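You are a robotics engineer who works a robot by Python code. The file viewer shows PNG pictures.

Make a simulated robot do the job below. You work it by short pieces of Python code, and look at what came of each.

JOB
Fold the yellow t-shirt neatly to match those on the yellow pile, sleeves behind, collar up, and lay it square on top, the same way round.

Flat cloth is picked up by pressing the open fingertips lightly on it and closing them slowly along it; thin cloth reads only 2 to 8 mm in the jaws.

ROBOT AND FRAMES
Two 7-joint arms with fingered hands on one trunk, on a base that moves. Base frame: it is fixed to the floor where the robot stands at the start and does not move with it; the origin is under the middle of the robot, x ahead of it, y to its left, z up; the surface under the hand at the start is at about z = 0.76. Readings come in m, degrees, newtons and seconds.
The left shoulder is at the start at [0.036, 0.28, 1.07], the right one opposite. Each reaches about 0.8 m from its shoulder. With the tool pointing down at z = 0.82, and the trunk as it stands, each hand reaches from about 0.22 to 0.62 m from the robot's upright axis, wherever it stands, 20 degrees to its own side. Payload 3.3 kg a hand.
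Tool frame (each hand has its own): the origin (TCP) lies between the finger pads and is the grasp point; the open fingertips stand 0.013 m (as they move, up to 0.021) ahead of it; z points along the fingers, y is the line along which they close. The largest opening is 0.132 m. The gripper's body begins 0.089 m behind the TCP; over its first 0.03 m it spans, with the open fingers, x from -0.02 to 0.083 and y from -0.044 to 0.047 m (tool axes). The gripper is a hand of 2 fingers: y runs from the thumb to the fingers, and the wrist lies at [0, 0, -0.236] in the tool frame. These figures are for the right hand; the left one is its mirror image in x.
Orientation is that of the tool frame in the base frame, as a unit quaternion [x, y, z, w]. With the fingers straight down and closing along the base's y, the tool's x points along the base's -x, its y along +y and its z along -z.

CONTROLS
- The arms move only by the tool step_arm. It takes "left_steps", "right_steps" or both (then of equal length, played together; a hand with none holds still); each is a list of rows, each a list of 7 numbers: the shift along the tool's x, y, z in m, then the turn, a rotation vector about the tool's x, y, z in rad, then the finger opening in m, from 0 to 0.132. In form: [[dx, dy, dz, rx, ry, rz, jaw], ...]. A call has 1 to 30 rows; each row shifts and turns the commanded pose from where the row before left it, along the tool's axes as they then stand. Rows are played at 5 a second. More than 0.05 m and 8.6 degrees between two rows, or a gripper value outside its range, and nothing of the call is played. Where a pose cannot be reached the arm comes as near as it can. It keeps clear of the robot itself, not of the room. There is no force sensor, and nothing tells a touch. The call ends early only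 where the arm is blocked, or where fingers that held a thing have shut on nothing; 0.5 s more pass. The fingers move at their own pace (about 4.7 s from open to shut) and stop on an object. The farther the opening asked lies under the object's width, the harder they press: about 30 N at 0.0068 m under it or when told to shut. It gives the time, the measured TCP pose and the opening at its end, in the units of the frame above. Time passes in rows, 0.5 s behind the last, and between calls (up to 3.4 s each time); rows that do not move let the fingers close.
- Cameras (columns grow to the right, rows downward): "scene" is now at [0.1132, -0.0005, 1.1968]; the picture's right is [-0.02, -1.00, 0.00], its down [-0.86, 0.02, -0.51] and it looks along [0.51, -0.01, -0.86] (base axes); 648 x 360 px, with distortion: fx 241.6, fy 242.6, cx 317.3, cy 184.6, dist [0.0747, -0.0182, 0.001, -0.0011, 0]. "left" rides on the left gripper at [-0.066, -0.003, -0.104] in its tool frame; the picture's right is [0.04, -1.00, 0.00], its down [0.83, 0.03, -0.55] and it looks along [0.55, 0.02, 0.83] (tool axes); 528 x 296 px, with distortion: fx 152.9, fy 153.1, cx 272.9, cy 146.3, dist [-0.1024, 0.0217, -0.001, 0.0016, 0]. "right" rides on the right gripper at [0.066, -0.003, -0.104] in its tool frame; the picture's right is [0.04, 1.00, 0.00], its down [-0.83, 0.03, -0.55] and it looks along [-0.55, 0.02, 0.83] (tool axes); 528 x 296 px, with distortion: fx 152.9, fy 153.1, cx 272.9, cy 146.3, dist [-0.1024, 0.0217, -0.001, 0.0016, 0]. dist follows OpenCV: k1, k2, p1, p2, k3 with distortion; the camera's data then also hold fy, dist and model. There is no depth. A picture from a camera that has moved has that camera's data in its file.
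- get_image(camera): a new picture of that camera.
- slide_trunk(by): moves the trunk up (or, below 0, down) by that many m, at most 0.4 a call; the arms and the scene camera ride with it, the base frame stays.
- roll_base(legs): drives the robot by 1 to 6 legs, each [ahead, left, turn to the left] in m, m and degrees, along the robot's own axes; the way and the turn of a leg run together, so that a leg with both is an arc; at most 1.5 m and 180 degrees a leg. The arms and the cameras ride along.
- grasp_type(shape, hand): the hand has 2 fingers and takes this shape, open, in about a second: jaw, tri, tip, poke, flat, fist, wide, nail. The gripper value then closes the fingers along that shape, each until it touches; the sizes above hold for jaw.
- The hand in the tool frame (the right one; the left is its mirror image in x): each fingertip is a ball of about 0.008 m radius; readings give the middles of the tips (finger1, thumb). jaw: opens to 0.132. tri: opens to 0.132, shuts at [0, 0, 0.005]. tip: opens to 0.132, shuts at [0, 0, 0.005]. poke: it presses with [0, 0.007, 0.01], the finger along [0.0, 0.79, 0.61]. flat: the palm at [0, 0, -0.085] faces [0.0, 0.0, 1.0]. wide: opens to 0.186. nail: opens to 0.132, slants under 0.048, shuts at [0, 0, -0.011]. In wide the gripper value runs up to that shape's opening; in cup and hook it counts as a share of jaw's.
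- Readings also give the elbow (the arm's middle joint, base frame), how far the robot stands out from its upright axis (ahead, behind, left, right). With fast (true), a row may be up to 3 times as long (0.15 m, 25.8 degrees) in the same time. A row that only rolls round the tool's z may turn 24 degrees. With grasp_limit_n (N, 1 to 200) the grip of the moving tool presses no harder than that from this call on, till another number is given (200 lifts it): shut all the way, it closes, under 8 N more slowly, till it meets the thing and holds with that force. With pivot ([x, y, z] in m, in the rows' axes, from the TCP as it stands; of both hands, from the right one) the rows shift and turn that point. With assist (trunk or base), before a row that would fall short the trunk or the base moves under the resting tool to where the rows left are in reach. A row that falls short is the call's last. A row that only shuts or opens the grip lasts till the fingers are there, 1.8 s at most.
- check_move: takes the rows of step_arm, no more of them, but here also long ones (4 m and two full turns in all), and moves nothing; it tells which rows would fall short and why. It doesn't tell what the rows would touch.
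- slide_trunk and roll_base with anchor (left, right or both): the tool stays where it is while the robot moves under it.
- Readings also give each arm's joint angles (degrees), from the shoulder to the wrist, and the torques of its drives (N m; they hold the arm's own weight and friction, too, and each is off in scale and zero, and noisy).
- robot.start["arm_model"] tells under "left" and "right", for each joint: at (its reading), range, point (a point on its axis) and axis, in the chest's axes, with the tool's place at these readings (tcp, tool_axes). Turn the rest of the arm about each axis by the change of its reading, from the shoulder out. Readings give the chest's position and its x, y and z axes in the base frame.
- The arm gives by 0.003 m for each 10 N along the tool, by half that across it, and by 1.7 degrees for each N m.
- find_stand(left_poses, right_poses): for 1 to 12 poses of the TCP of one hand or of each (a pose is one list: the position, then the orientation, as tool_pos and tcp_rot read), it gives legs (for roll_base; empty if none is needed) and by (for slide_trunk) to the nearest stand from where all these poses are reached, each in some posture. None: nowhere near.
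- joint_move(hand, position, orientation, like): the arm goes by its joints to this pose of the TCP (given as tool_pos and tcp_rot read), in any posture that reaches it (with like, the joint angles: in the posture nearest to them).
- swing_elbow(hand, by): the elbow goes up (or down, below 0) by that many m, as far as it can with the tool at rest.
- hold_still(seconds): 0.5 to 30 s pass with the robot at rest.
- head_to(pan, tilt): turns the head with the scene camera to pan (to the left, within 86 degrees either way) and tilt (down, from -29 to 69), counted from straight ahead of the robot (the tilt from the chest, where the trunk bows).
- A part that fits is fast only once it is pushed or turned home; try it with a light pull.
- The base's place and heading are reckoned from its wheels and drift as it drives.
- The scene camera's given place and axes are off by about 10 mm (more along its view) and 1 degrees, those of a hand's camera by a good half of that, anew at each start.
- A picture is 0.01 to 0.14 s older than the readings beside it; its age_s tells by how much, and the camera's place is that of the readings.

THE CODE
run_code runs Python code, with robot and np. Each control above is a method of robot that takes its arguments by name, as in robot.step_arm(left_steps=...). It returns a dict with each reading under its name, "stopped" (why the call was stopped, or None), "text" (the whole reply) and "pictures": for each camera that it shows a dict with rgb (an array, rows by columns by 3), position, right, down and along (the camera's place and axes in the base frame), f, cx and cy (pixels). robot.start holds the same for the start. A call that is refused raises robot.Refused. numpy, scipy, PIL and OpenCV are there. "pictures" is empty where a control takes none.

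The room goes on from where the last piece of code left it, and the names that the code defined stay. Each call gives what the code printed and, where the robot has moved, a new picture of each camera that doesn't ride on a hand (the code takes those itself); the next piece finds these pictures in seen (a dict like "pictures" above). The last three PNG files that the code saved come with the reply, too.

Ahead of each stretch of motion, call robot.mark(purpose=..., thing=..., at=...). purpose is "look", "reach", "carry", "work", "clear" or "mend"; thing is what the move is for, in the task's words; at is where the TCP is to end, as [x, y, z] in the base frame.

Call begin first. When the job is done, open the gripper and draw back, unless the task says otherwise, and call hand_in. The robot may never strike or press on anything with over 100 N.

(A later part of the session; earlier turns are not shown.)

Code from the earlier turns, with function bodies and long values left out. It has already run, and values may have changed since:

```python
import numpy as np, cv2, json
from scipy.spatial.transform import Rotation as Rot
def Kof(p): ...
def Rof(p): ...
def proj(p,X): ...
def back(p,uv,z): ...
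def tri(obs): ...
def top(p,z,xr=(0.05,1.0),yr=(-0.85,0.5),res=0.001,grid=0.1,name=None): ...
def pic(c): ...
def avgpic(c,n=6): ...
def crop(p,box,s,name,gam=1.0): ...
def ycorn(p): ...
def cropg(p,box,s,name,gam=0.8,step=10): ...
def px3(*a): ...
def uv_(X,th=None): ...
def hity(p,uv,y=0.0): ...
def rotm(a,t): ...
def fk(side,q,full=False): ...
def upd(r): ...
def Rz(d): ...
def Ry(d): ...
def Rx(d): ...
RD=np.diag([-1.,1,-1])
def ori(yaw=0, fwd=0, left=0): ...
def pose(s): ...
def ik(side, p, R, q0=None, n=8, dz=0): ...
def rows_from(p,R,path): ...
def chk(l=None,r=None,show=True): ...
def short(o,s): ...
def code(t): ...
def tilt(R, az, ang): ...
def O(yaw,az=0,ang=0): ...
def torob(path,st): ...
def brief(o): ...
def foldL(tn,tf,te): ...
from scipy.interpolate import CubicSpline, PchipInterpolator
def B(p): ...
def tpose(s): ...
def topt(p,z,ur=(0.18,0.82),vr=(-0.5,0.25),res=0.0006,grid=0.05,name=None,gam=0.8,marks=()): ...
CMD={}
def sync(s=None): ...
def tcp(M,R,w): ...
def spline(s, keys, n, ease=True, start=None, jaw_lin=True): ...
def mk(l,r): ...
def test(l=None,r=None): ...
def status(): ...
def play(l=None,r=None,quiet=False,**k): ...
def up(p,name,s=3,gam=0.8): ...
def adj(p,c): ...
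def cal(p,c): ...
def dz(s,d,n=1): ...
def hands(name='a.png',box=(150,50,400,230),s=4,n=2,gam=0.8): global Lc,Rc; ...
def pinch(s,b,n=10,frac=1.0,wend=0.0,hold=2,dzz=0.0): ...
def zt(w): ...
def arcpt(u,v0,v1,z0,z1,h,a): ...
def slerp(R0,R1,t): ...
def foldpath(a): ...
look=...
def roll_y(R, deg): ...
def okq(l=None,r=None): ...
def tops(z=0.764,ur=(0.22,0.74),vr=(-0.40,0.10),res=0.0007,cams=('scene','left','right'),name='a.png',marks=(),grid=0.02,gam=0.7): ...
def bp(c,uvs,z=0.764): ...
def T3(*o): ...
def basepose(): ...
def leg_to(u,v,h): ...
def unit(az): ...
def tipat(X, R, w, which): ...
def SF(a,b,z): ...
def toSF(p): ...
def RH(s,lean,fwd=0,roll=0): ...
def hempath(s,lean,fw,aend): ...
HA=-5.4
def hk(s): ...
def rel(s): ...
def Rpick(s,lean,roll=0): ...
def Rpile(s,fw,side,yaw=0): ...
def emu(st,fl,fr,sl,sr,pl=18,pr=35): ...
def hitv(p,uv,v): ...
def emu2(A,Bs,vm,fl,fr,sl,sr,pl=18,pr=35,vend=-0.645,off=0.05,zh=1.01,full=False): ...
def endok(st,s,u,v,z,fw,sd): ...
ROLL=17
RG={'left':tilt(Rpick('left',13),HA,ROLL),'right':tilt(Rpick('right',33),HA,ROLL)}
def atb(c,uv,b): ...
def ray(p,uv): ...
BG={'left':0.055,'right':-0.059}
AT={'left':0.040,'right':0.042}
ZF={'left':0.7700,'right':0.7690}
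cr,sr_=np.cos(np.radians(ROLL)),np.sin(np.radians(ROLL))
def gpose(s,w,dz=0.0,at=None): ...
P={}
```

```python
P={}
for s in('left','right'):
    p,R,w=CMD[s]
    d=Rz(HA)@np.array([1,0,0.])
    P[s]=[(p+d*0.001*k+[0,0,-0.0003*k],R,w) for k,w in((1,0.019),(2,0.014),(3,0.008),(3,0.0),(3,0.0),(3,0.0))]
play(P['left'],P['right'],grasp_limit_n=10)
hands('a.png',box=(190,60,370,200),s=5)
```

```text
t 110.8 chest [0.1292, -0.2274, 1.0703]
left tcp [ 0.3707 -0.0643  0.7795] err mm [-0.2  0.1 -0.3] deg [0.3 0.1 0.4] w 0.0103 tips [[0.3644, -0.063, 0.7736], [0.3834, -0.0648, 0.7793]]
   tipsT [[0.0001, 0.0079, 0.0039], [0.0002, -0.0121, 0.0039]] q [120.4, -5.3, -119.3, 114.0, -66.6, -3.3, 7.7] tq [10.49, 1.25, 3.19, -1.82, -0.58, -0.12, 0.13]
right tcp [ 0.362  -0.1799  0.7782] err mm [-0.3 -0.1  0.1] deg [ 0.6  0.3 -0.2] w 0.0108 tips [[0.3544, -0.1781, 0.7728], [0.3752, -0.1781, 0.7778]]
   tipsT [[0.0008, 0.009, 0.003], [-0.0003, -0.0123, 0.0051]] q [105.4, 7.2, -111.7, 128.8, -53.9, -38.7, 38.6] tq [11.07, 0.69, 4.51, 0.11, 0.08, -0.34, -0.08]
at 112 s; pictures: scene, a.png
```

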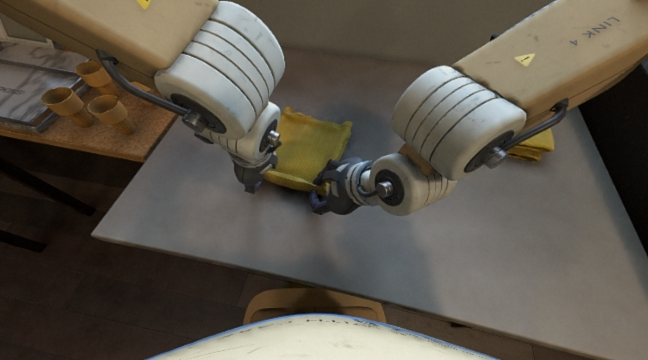

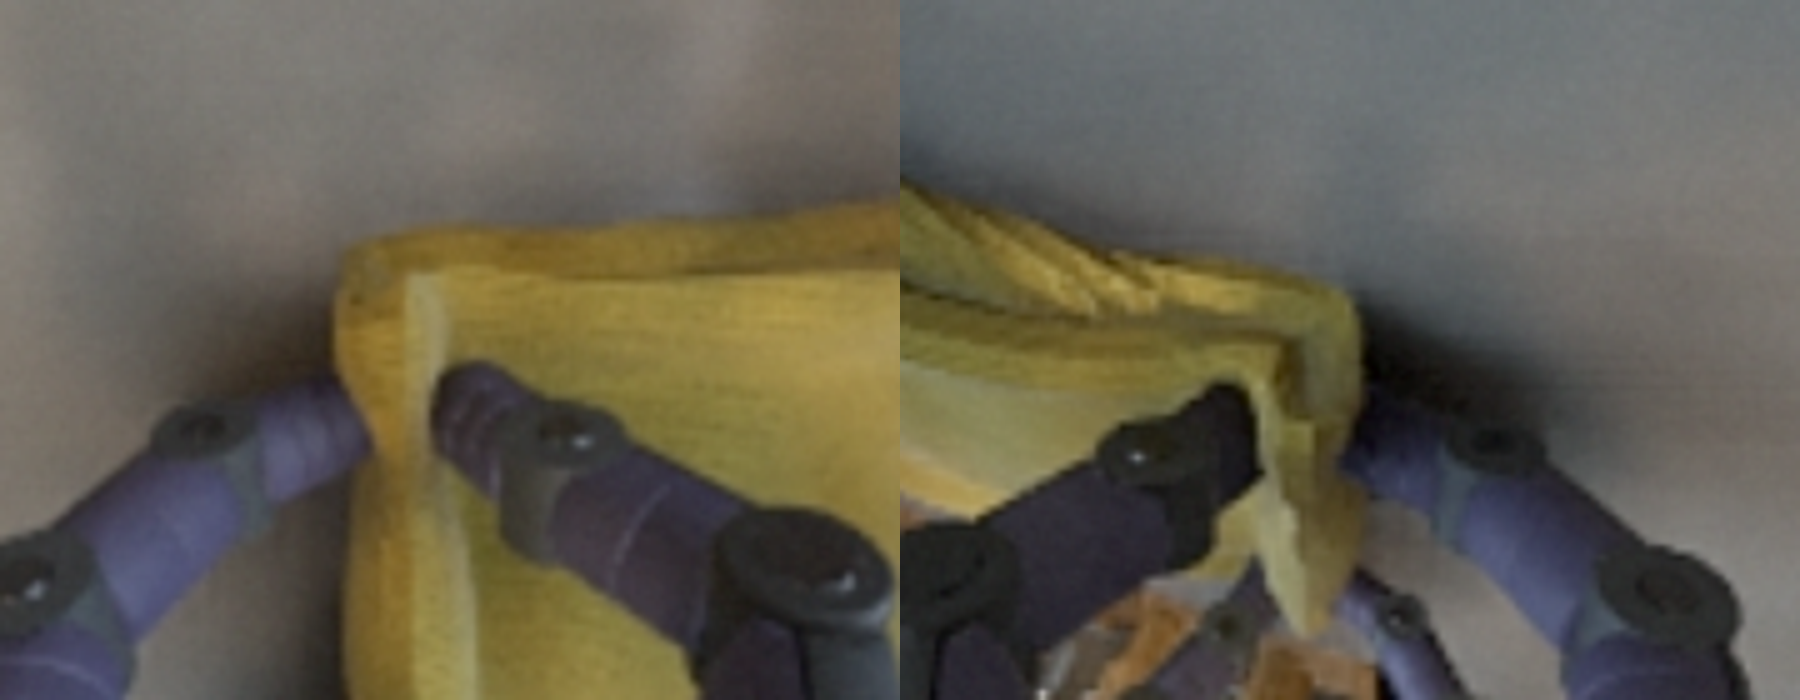

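```python
P={}
LE={'left':13,'right':33}
for s in('left','right'):
    p,R,w=CMD[s]; q=toSF(p)
    P[s]=spline(s,[(0.35,SF(q[0]+0.004,q[1],0.812),tilt(Rpick(s,LE[s]),HA,15),0),(1,SF(q[0]+0.025,q[1],0.90),tilt(Rpick(s,LE[s]),HA,10),0)],10)
if test(P['left'],P['right']):
    robot.mark(purpose='carry',thing='folded yellow t-shirt',at=B(np.array([0.638,-0.61,0.82])).tolist())
    play(P['left'],P['right'])
    hands('a.png',box=(130,10,430,230),s=3)
    Sc=avgpic('scene',2); crop(Sc,(200,70,420,230),5,'c.png',0.7)
```

```text
left_steps 10 max step 0.0171 1.0
right_steps 10 max step 0.0171 1.0
['every row is in reach']
t 118.4 chest [0.1294, -0.2276, 1.0706]
left tcp [ 0.3963 -0.0677  0.8996] err mm [ 0.5 -1.  -0.4] deg [0.1 0.2 0.2] w 0.0091 tips [[0.3871, -0.0664, 0.8943], [0.4076, -0.0677, 0.8971]]
   tipsT [[0.0003, 0.0101, 0.0037], [0.0, -0.0107, 0.0045]] q [136.0, -3.9, -114.4, 98.3, -69.8, 25.5, -11.3] tq [10.62, 2.88, 2.94, -3.41, -0.45, -0.19, 0.15]
right tcp [ 0.3868 -0.1825  0.8995] err mm [-0.4 -0.5 -0.5] deg [ 0.   0.1 -0.1] w 0.0103 tips [[0.379, -0.1799, 0.8942], [0.3998, -0.1808, 0.8976]]
   tipsT [[0.0005, 0.0088, 0.0042], [-0.0003, -0.0123, 0.0051]] q [121.4, 19.0, -98.4, 126.0, -55.0, -7.3, 37.4] tq [11.06, 0.69, 5.45, -2.34, 0.43, -0.55, -0.09]
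at 119 s; pictures: scene, a.png, c.png
```

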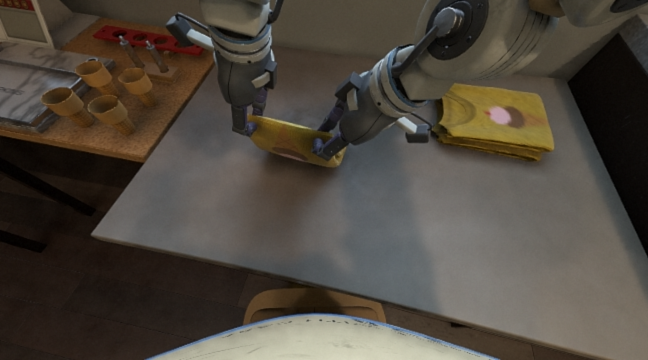

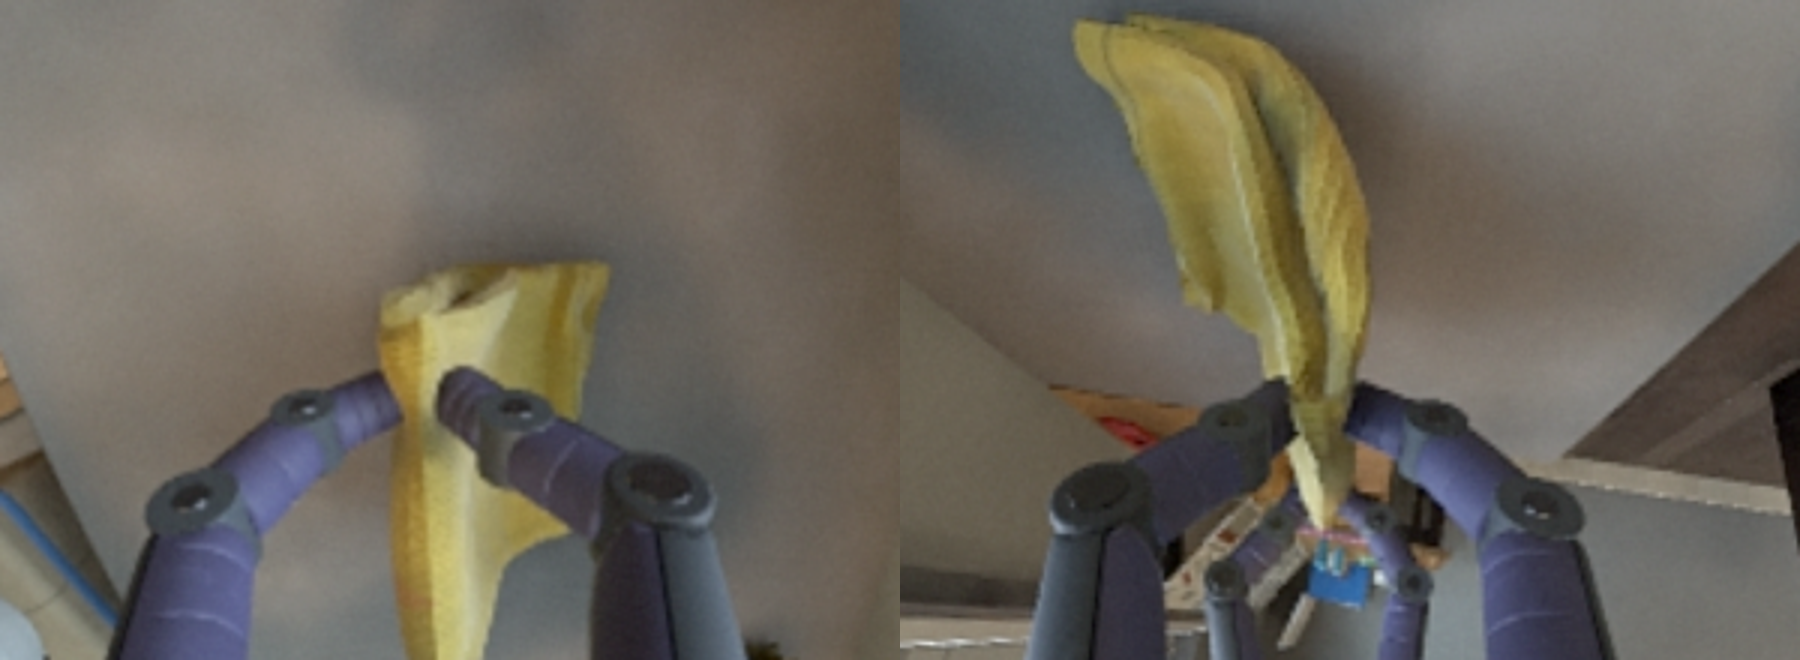

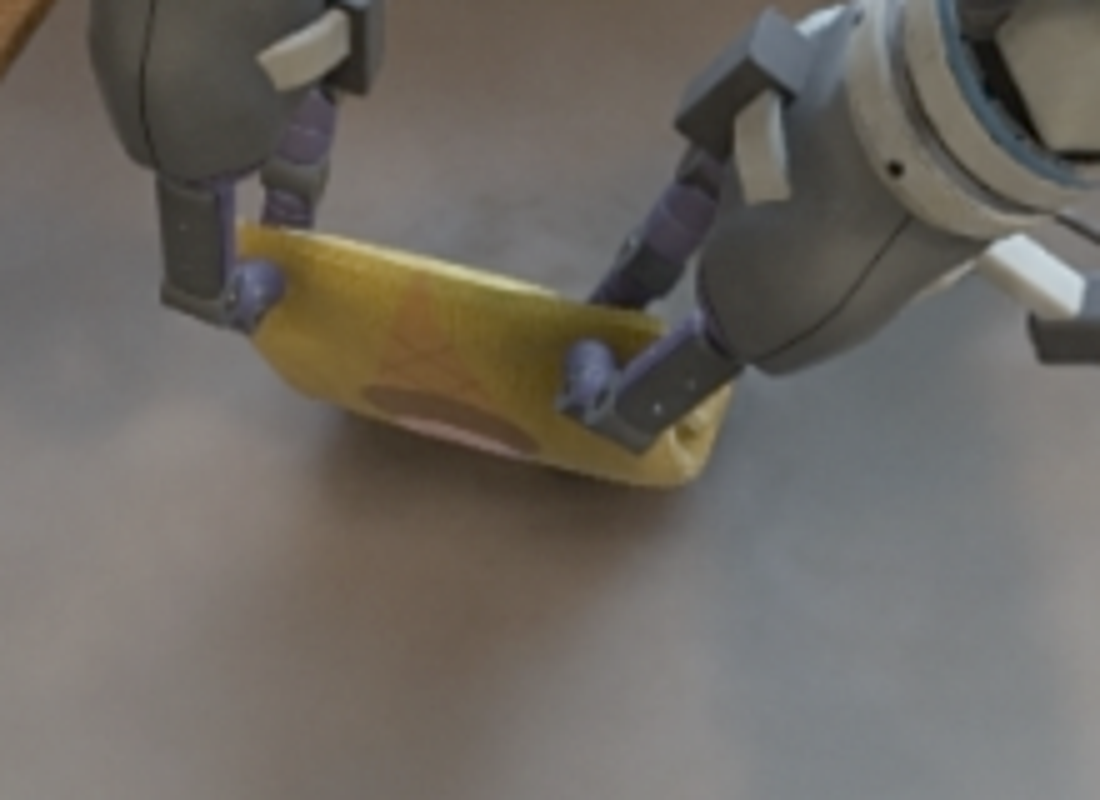

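```python
status()
ZB=0.004
def Mof(s): return CMD[s][0]+CMD[s][1][:,2]*ZB
ML,MR=Mof('left'),Mof('right'); DS=np.linalg.norm(ML-MR); c0=(ML+MR)/2
psi0=np.degrees(np.arctan2(*(ML-MR)[[1,0]])); print(DS,c0,psi0)
def pair(c,psi,fl,fr,sl,sr,jaw=0.0,dz=0.0,d=None):
    out={}
    for s,sg,fw,sd in(('left',1,fl,sl),('right',-1,fr,sr)):
        R=Rpile(s,fw,sd,psi); M=np.array(c,float)+sg*Rz(psi)@np.array([(d or DS)/2,0,0])+[0,0,sg*dz/2]
        out[s]=(M-R[:,2]*ZB,R,jaw)
    return out
def ppath(keys,n,ease=True):
    # keys: (t,u,v,z,psi,fl,fr,sl,sr,jaw,dz)
    K=np.array(keys,float); f=PchipInterpolator(K[:,0],K[:,1:])
    t=np.arange(1,n+1)/n; te=np.clip(0.4*t+0.6*(t*t*(3-2*t)),0,1) if ease else t
    Q=[pair(k[:3],*k[3:]) for k in f(te)]
    return [q['left'] for q in Q],[q['right'] for q in Q]
def emu_stand(W,st):
    b=basepose(); M=Rz(b[2])
    return [(M@p+[b[0],b[1],0],M@R,j) for p,R,j in torob(W,st)]
q=pair(c0,psi0,13,33,-10,-10)
for s in q: print(s,(q[s][0]-CMD[s][0]).round(4),np.degrees(Rot.from_matrix(q[s][1]@CMD[s][1].T).magnitude()).round(2))
A=(0.04,-0.39,-18); Bs=(0.04,-0.50,-18)
def turnpath(vh=-0.40,zh=1.025,sl=-8,sr=26,fl=37,fr=35,n=24):
    c1=emu_stand([((0.638,vh,zh),RD,0)],A)[0][0]; psi1=1.5+basepose()[2]-A[2]
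    keys=[(0,*c0,psi0,13,33,-10,-10,0,0),
          (0.22,c0[0]+0.025,c0[1]+0.008,0.975,psi0,12,33,-7,-7,0,0),
          (0.40,c0[0]+0.05,c0[1]+0.028,1.015,psi0-8,13,33,-5,-2,0,0),
          (0.70,(c0[0]+c1[0])/2+0.03,(c0[1]+c1[1])/2+0.03,zh,psi0+(psi1-psi0)*0.6,24,34,-6,12,0,0),
          (1,*c1,psi1,fl,fr,sl,sr,0,0)]
    return ppath(keys,n),c1,psi1
for kw in (dict(),dict(sr=20),dict(sr=30),dict(vh=-0.41,sr=22,sl=-4),dict(vh=-0.41,sr=18,sl=0)):
    (l,r),c1,psi1=turnpath(**kw); print(kw,c1.round(3),round(psi1,1),brief(robot.check_move(**mk(l,r))))
```

```text
left tcp [ 0.3963 -0.0677  0.8996] err mm [ 0.5 -1.  -0.4] deg [0.1 0.2 0.2] w 0.0091 tips [[0.3871, -0.0664, 0.8943], [0.4076, -0.0677, 0.8971]]
   tipsT [[0.0003, 0.0101, 0.0037], [0.0, -0.0107, 0.0045]] q [136.0, -3.9, -114.4, 98.3, -69.8, 25.5, -11.3] tq [10.62, 2.88, 2.94, -3.41, -0.45, -0.19, 0.15]
right tcp [ 0.3868 -0.1825  0.8995] err mm [-0.4 -0.5 -0.5] deg [ 0.   0.1 -0.1] w 0.0103 tips [[0.379, -0.1799, 0.8942], [0.3998, -0.1808, 0.8976]]
   tipsT [[0.0005, 0.0088, 0.0042], [-0.0003, -0.0123, 0.0051]] q [121.4, 19.0, -98.4, 126.0, -55.0, -7.3, 37.4] tq [11.06, 0.69, 5.45, -2.34, 0.43, -0.55, -0.09]
0.11434029961606895 [ 0.39225965 -0.12295731  0.89642901] 85.6544417030528
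left [ 0.     -0.      0.0003] 1.05
right [ 0.     -0.     -0.0003] 1.05
{} [0.533 0.05  1.025] 33.9 {'left': "row 10, 12 (row 10: the arm would meet the robot's body; short by 0.007 m and 2.0 degrees; anot", 'right': "row 22, 23, 24 (row 22: the arm would meet the robot's body; short by 0.005 m and 2.0 degrees; "}
{'sr': 20} [0.533 0.05  1.025] 33.9 {'left': "row 10, 12 (row 10: the arm would meet the robot's body; short by 0.007 m and 2.0 degrees; anot", 'right': "row 20, 21, 22, 23, 24 (row 20: the arm would meet the robot's body; short by 0.005 m and 1.0 d"}
{'sr': 30} [0.533 0.05  1.025] 33.9 {'left': "row 10, 12 (row 10: the arm would meet the robot's body; short by 0.007 m and 2.0 degrees; anot", 'right': 'ok'}
{'vh': -0.41, 'sr': 22, 'sl': -4} [0.538 0.041 1.025] 33.9 {'left': "row 10, 12 (row 10: the arm would meet the robot's body; short by 0.007 m and 2.0 degrees; anot", 'right': "row 22, 23, 24 (row 22: the arm would meet the robot's body; short by 0.007 m and 2.0 degrees; "}
{'vh': -0.41, 'sr': 18, 'sl': 0} [0.538 0.041 1.025] 33.9 {'left': "row 10, 12 (row 10: the arm would meet the robot's body; short by 0.007 m and 2.0 degrees; anot", 'right': "row 21, 22, 23, 24 (row 21: the arm would meet the robot's body; short by 0.008 m and 2.0 degre"}
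at 119 s; pictures: scene
```

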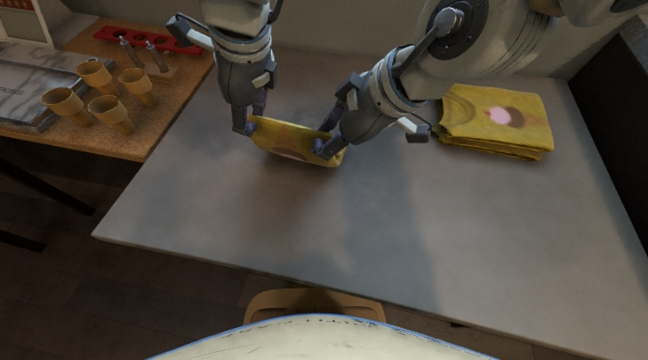

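```python
def turnpath(A,vh=-0.40,zh=1.025,sl=-8,sr=28,fl=37,fr=35,n=24):
    c1=emu_stand([((0.638,vh,zh),RD,0)],A)[0][0]; psi1=1.5+basepose()[2]-A[2]
    keys=[(0,*c0,psi0-1,13,33,-10,-10,0,0),
          (0.22,c0[0]+0.025,c0[1]+0.012,0.975,psi0-1,11,33,-7,-7,0,0),
          (0.40,c0[0]+0.045,c0[1]+0.042,1.015,psi0-9,11,33,-5,-2,0,0),
          (0.70,(c0[0]+c1[0])/2+0.025,(c0[1]+c1[1])/2+0.035,zh,psi0+(psi1-psi0)*0.6,22,34,-6,13,0,0),
          (1,*c1,psi1,fl,fr,sl,sr,0,0)]
    return ppath(keys,n),c1,psi1
def full(A,Bs,vh,vm,sl,sr,fl=37,fr=35):
    (l,r),c1,psi1=turnpath(A,vh=vh,sl=sl[0],sr=sr[0],fl=fl,fr=fr,n=20)
    zm=0.805+np.sqrt(max(0.21**2-(vm+0.41)**2,0))*0.86
    SA=[pair((0.638,vh-0.02,0.995),1.5,fl,fr,sl[0],sr[0]),pair((0.638,vm,zm),1.5,fl,fr,sl[1],sr[1])]
    SB=[SA[-1],pair((0.638,-0.56,0.90),1.5,fl,fr,(sl[1]+sl[2])/2,(sr[1]+sr[2])/2),pair((0.638,-0.605,0.825),1.5,fl,fr,sl[2],sr[2]),pair((0.638,-0.645,0.826),1.5,fl,fr,sl[3],sr[3],0.03)]
    L=l+emu_stand([q['left'] for q in SA],A)+emu_stand([q['left'] for q in SB],Bs)
    Rr=r+emu_stand([q['right'] for q in SA],A)+emu_stand([q['right'] for q in SB],Bs)
    return {k:v[:90] for k,v in brief(robot.check_move(**mk(L,Rr))).items()}
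for A,Bs,vh,vm,sl,sr in [((0.04,-0.37,-18),(0.04,-0.49,-18),-0.40,-0.49,(-8,-18,-8,-12),(26,32,20,15)),
                         ((0.04,-0.38,-18),(0.04,-0.50,-18),-0.40,-0.505,(-8,-18,-5,-10),(28,32,20,15)),
                         ((0.04,-0.38,-18),(0.04,-0.50,-18),-0.40,-0.505,(-8,-22,-5,-10),(30,34,20,15)),
                         ((0.04,-0.39,-18),(0.04,-0.50,-18),-0.40,-0.51,(-8,-18,-5,-10),(30,33,20,15)),
                         ((0.04,-0.39,-18),(0.04,-0.49,-18),-0.40,-0.50,(-5,-14,-8,-12),(30,32,20,15))]:
    print(A,Bs,vm,sl,sr,full(A,Bs,vh,vm,sl,sr))
```

```text
(0.04, -0.37, -18) (0.04, -0.49, -18) -0.49 (-8, -18, -8, -12) (26, 32, 20, 15) {'left': "row 12, 13 (row 12: the arm would meet the robot's body; short by 0.022 m and 6.0 degrees;", 'right': 'ok'}
(0.04, -0.38, -18) (0.04, -0.5, -18) -0.505 (-8, -18, -5, -10) (28, 32, 20, 15) {'left': 'ok', 'right': 'ok'}
(0.04, -0.38, -18) (0.04, -0.5, -18) -0.505 (-8, -22, -5, -10) (30, 34, 20, 15) {'left': 'ok', 'right': 'ok'}
(0.04, -0.39, -18) (0.04, -0.5, -18) -0.51 (-8, -18, -5, -10) (30, 33, 20, 15) {'left': 'ok', 'right': 'ok'}
(0.04, -0.39, -18) (0.04, -0.49, -18) -0.5 (-5, -14, -8, -12) (30, 32, 20, 15) {'left': 'ok', 'right': 'ok'}
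at 119 s; pictures: scene
```

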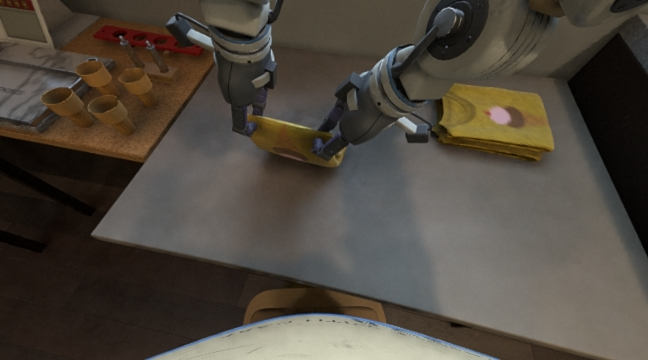

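```python
A=(0.04,-0.38,-18); Bs=(0.04,-0.50,-18)
(l,r),c1,psi1=turnpath(A,vh=-0.40,sl=-8,sr=28,n=26)
if test(l,r):
    play(l,r)
    look((130,0,430,200))
```

```text
left_steps 26 max step 0.0178 4.4
right_steps 26 max step 0.0164 4.8
['every row is in reach']
t 125.2 chest [0.1294, -0.2261, 1.0702]
left tcp [0.5841 0.0722 1.0275] err mm [ 0.5  0.2 -0.7] deg [0.  0.1 0.2] w 0.0091 tips [[0.5816, 0.0807, 1.0227], [0.5933, 0.0633, 1.0259]]
   tipsT [[0.0, 0.0091, 0.0045], [-0.0001, -0.0121, 0.0042]] q [136.1, 2.0, -127.7, 62.3, -62.8, 17.9, -96.5] tq [13.91, 0.69, 2.36, -4.15, 0.18, -0.63, 0.15]
right tcp [0.4897 0.0053 1.0286] err mm [-0.3 -1.3  0.7] deg [0.1 0.1 0.1] w 0.0086 tips [[0.486, 0.0144, 1.0295], [0.4964, -0.0006, 1.0199]]
   tipsT [[0.0005, 0.0088, 0.0042], [0.0002, -0.0118, 0.0042]] q [122.3, -11.1, -90.3, 56.6, -57.4, 10.8, 69.1] tq [13.66, 3.98, 4.99, -2.01, 0.84, -0.38, -0.01]
at 127 s; pictures: scene, a.png, b.png, c.png
```

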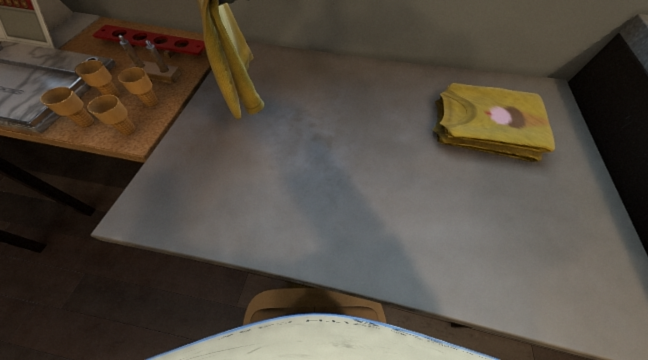

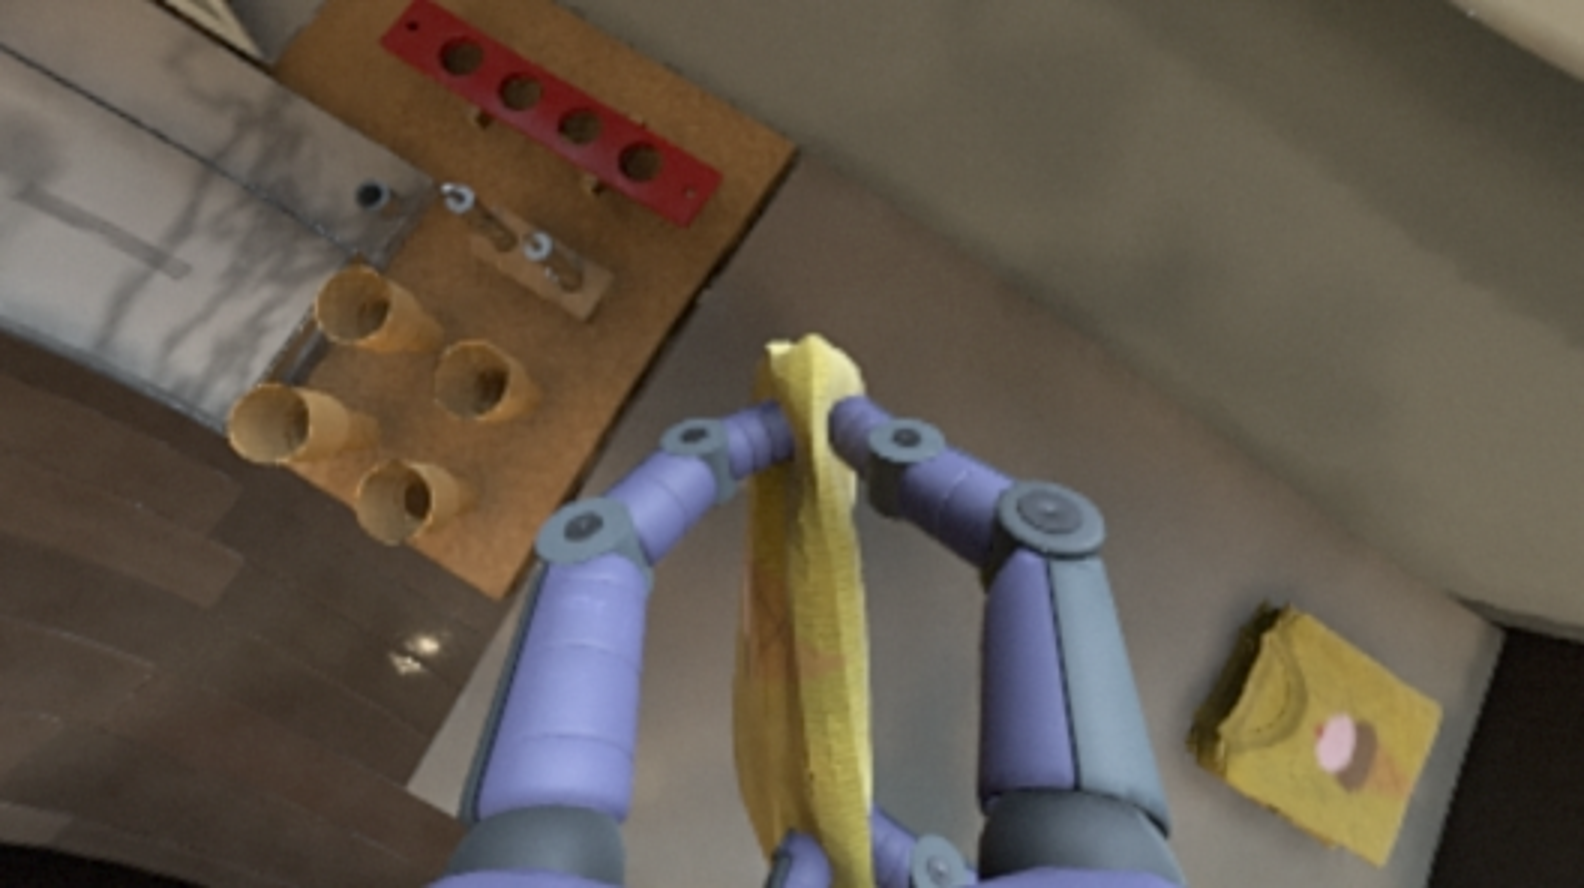

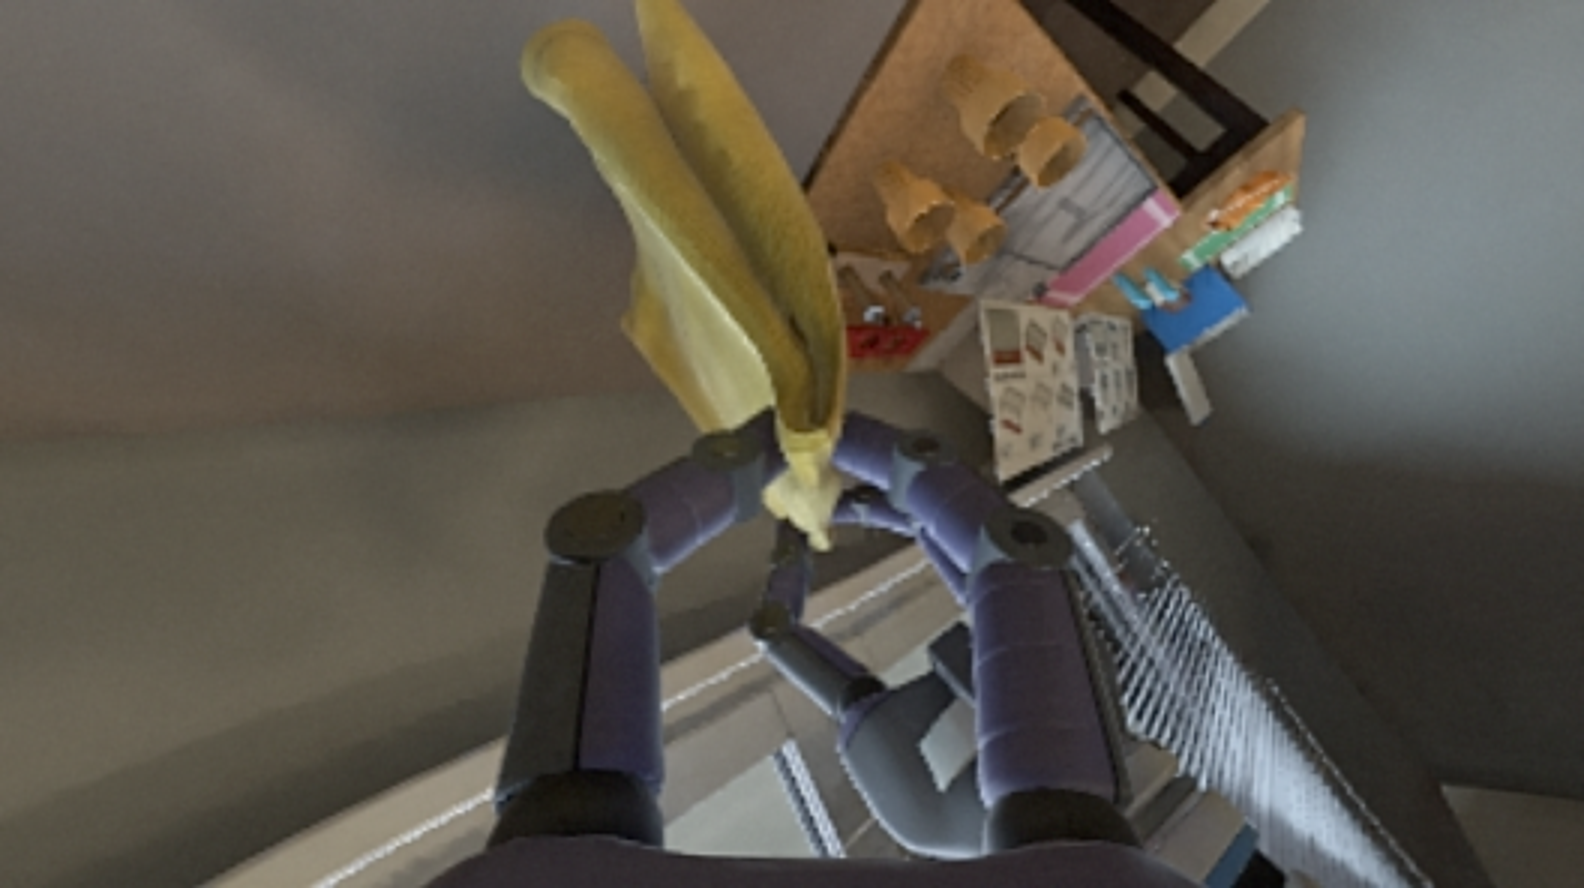

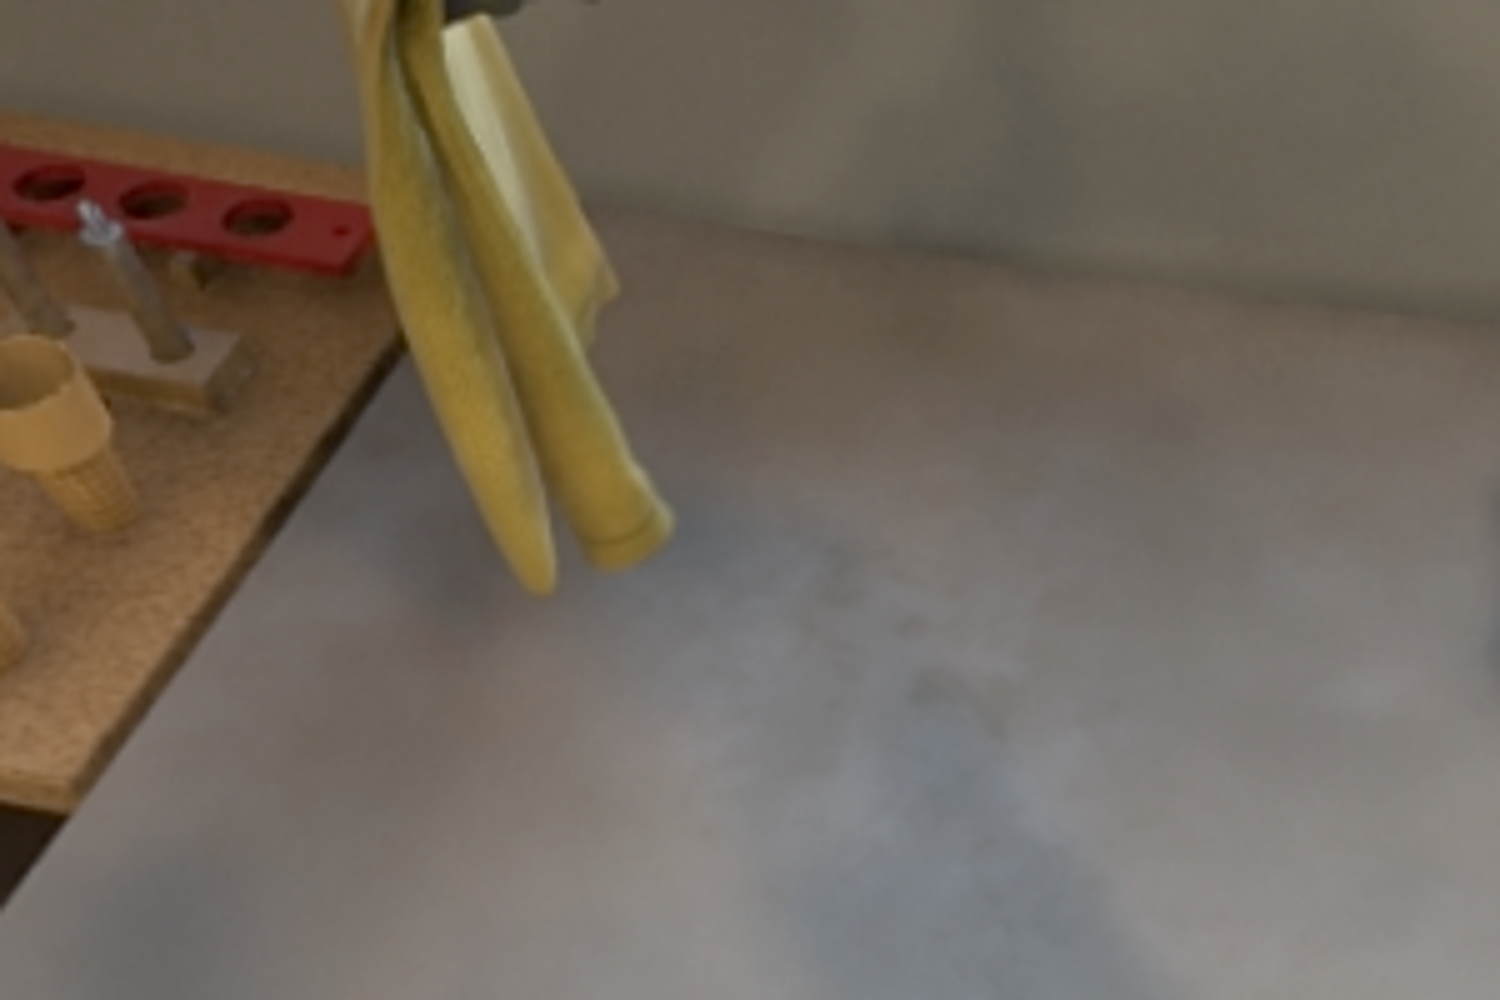

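```python
def toP(p,c,psi): q=Rz(-psi)@(np.array(p)-[c[0],c[1],0]); return q
def atx(cam,uv,x,c,psi):
    p=toP(bp(cam,[uv],0.70)[0],c,psi); q=toP(bp(cam,[uv],0.75)[0],c,psi); t=(x-p[0])/(q[0]-p[0]); return (p+t*(q-p)).round(4)
def sc(x,y,o=(130,0),s=5): return (np.array([x,y])+0.5)/s-0.5+o
for nm,uv,xs in(('shoulder near',sc(545,595),(-0.078,-0.088)),('hem near',sc(610,570),(-0.078,-0.088)),('hem near2',sc(672,525),(-0.06,-0.07)),('hem far',sc(618,292),(0.075,0.085))):
    print(nm,[atx('scene',uv,x,c1,psi1).tolist() for x in xs])
X,res=T3(('scene',sc(618,292)),('right',px3(622,325))); print('hem far',toP(X,c1,psi1).round(4),res)
X,res=T3(('scene',sc(672,525)),('right',px3(522,68))); print('hem near2',toP(X,c1,psi1).round(4),res)
X,res=T3(('scene',sc(600,568)),('right',px3(590,22))); print('hem near',toP(X,c1,psi1).round(4),res)
tops(z=0.793,ur=(0.48,0.80),vr=(-0.70,-0.34),res=0.0005,cams=('scene','left'),name='a.png')
print(leg_to(*A))
```

```text
shoulder near [[-0.078, 0.0166, 0.8197], [-0.088, 0.0161, 0.8287]]
hem near [[-0.078, -0.0118, 0.8245], [-0.088, -0.0116, 0.8334]]
hem near2 [[-0.06, -0.0429, 0.8242], [-0.07, -0.042, 0.8327]]
hem far [[0.075, -0.0559, 0.8437], [0.085, -0.0568, 0.8375]]
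hem far [ 0.0942 -0.0574  0.8319] [0.0003 0.0003]
hem near2 [-0.076  -0.0405  0.8379] [0.0009 0.0009]
hem near [-0.0814 -0.0078  0.8297] [0.0003 0.0003]
[0.02113130397608141, -0.11853288151871962, -32.4]
at 127 s; pictures: a.png
```

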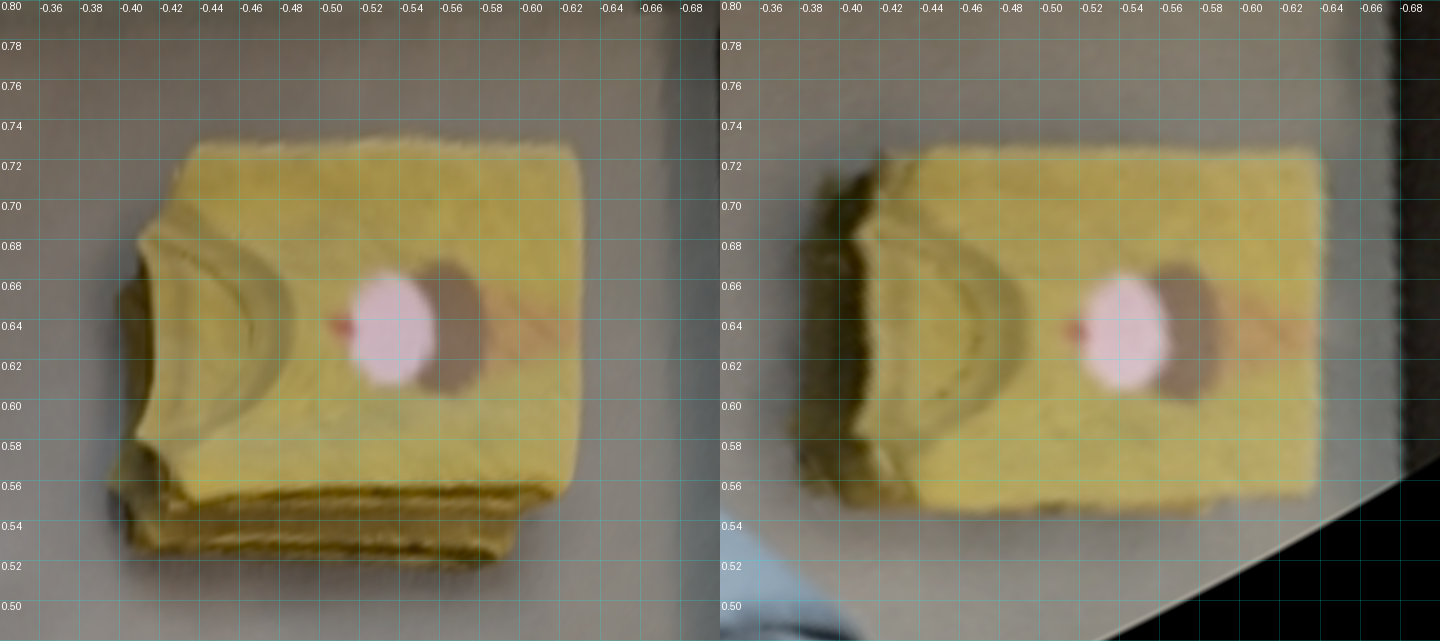

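```python
A=(0.04,-0.345,-18)
leg=leg_to(*A); print(leg)
robot.mark(purpose='carry',thing='folded yellow t-shirt',at=B(np.array([0.638,-0.365,1.025])).tolist())
o=upd(robot.roll_base(legs=[leg])); print(o['stopped'],basepose())
o=upd(robot.hold_still(seconds=0.5)); sync(); print(basepose(),CMD['left'][2],CMD['right'][2]); status()
look((200,0,500,200))
```

```text
[0.020017141572132226, -0.08307965896875945, -32.4]
None (np.float64(0.04418599205194581), np.float64(-0.34653208813381964), np.float64(-18.599999999999998))
(np.float64(0.04422003000696713), np.float64(-0.3464380593211186), np.float64(-18.599999999999998)) 0.0 0.0
left tcp [ 0.6935 -0.3682  1.0272] err mm [0. 0. 0.] deg [0. 0. 0.] w 0.0091 tips [[0.696, -0.3596, 1.0224], [0.6963, -0.3806, 1.0256]]
   tipsT [[0.0, 0.0091, 0.0045], [-0.0001, -0.0121, 0.0042]] q [136.1, 1.7, -127.8, 62.2, -63.0, 17.9, -96.6] tq [13.69, 1.08, 2.5, -4.53, 0.26, -0.58, 0.11]
right tcp [ 0.578  -0.3729  1.0283] err mm [0. 0. 0.] deg [0. 0. 0.] w 0.0089 tips [[0.5802, -0.365, 1.0299], [0.5804, -0.3816, 1.0196]]
   tipsT [[-0.0006, 0.0077, 0.0032], [0.0002, -0.0118, 0.0042]] q [122.3, -11.0, -90.3, 56.7, -57.4, 10.7, 69.1] tq [14.12, 3.68, 4.75, -2.28, 0.89, -0.31, -0.08]
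at 131 s; pictures: scene, a.png, b.png, c.png
```

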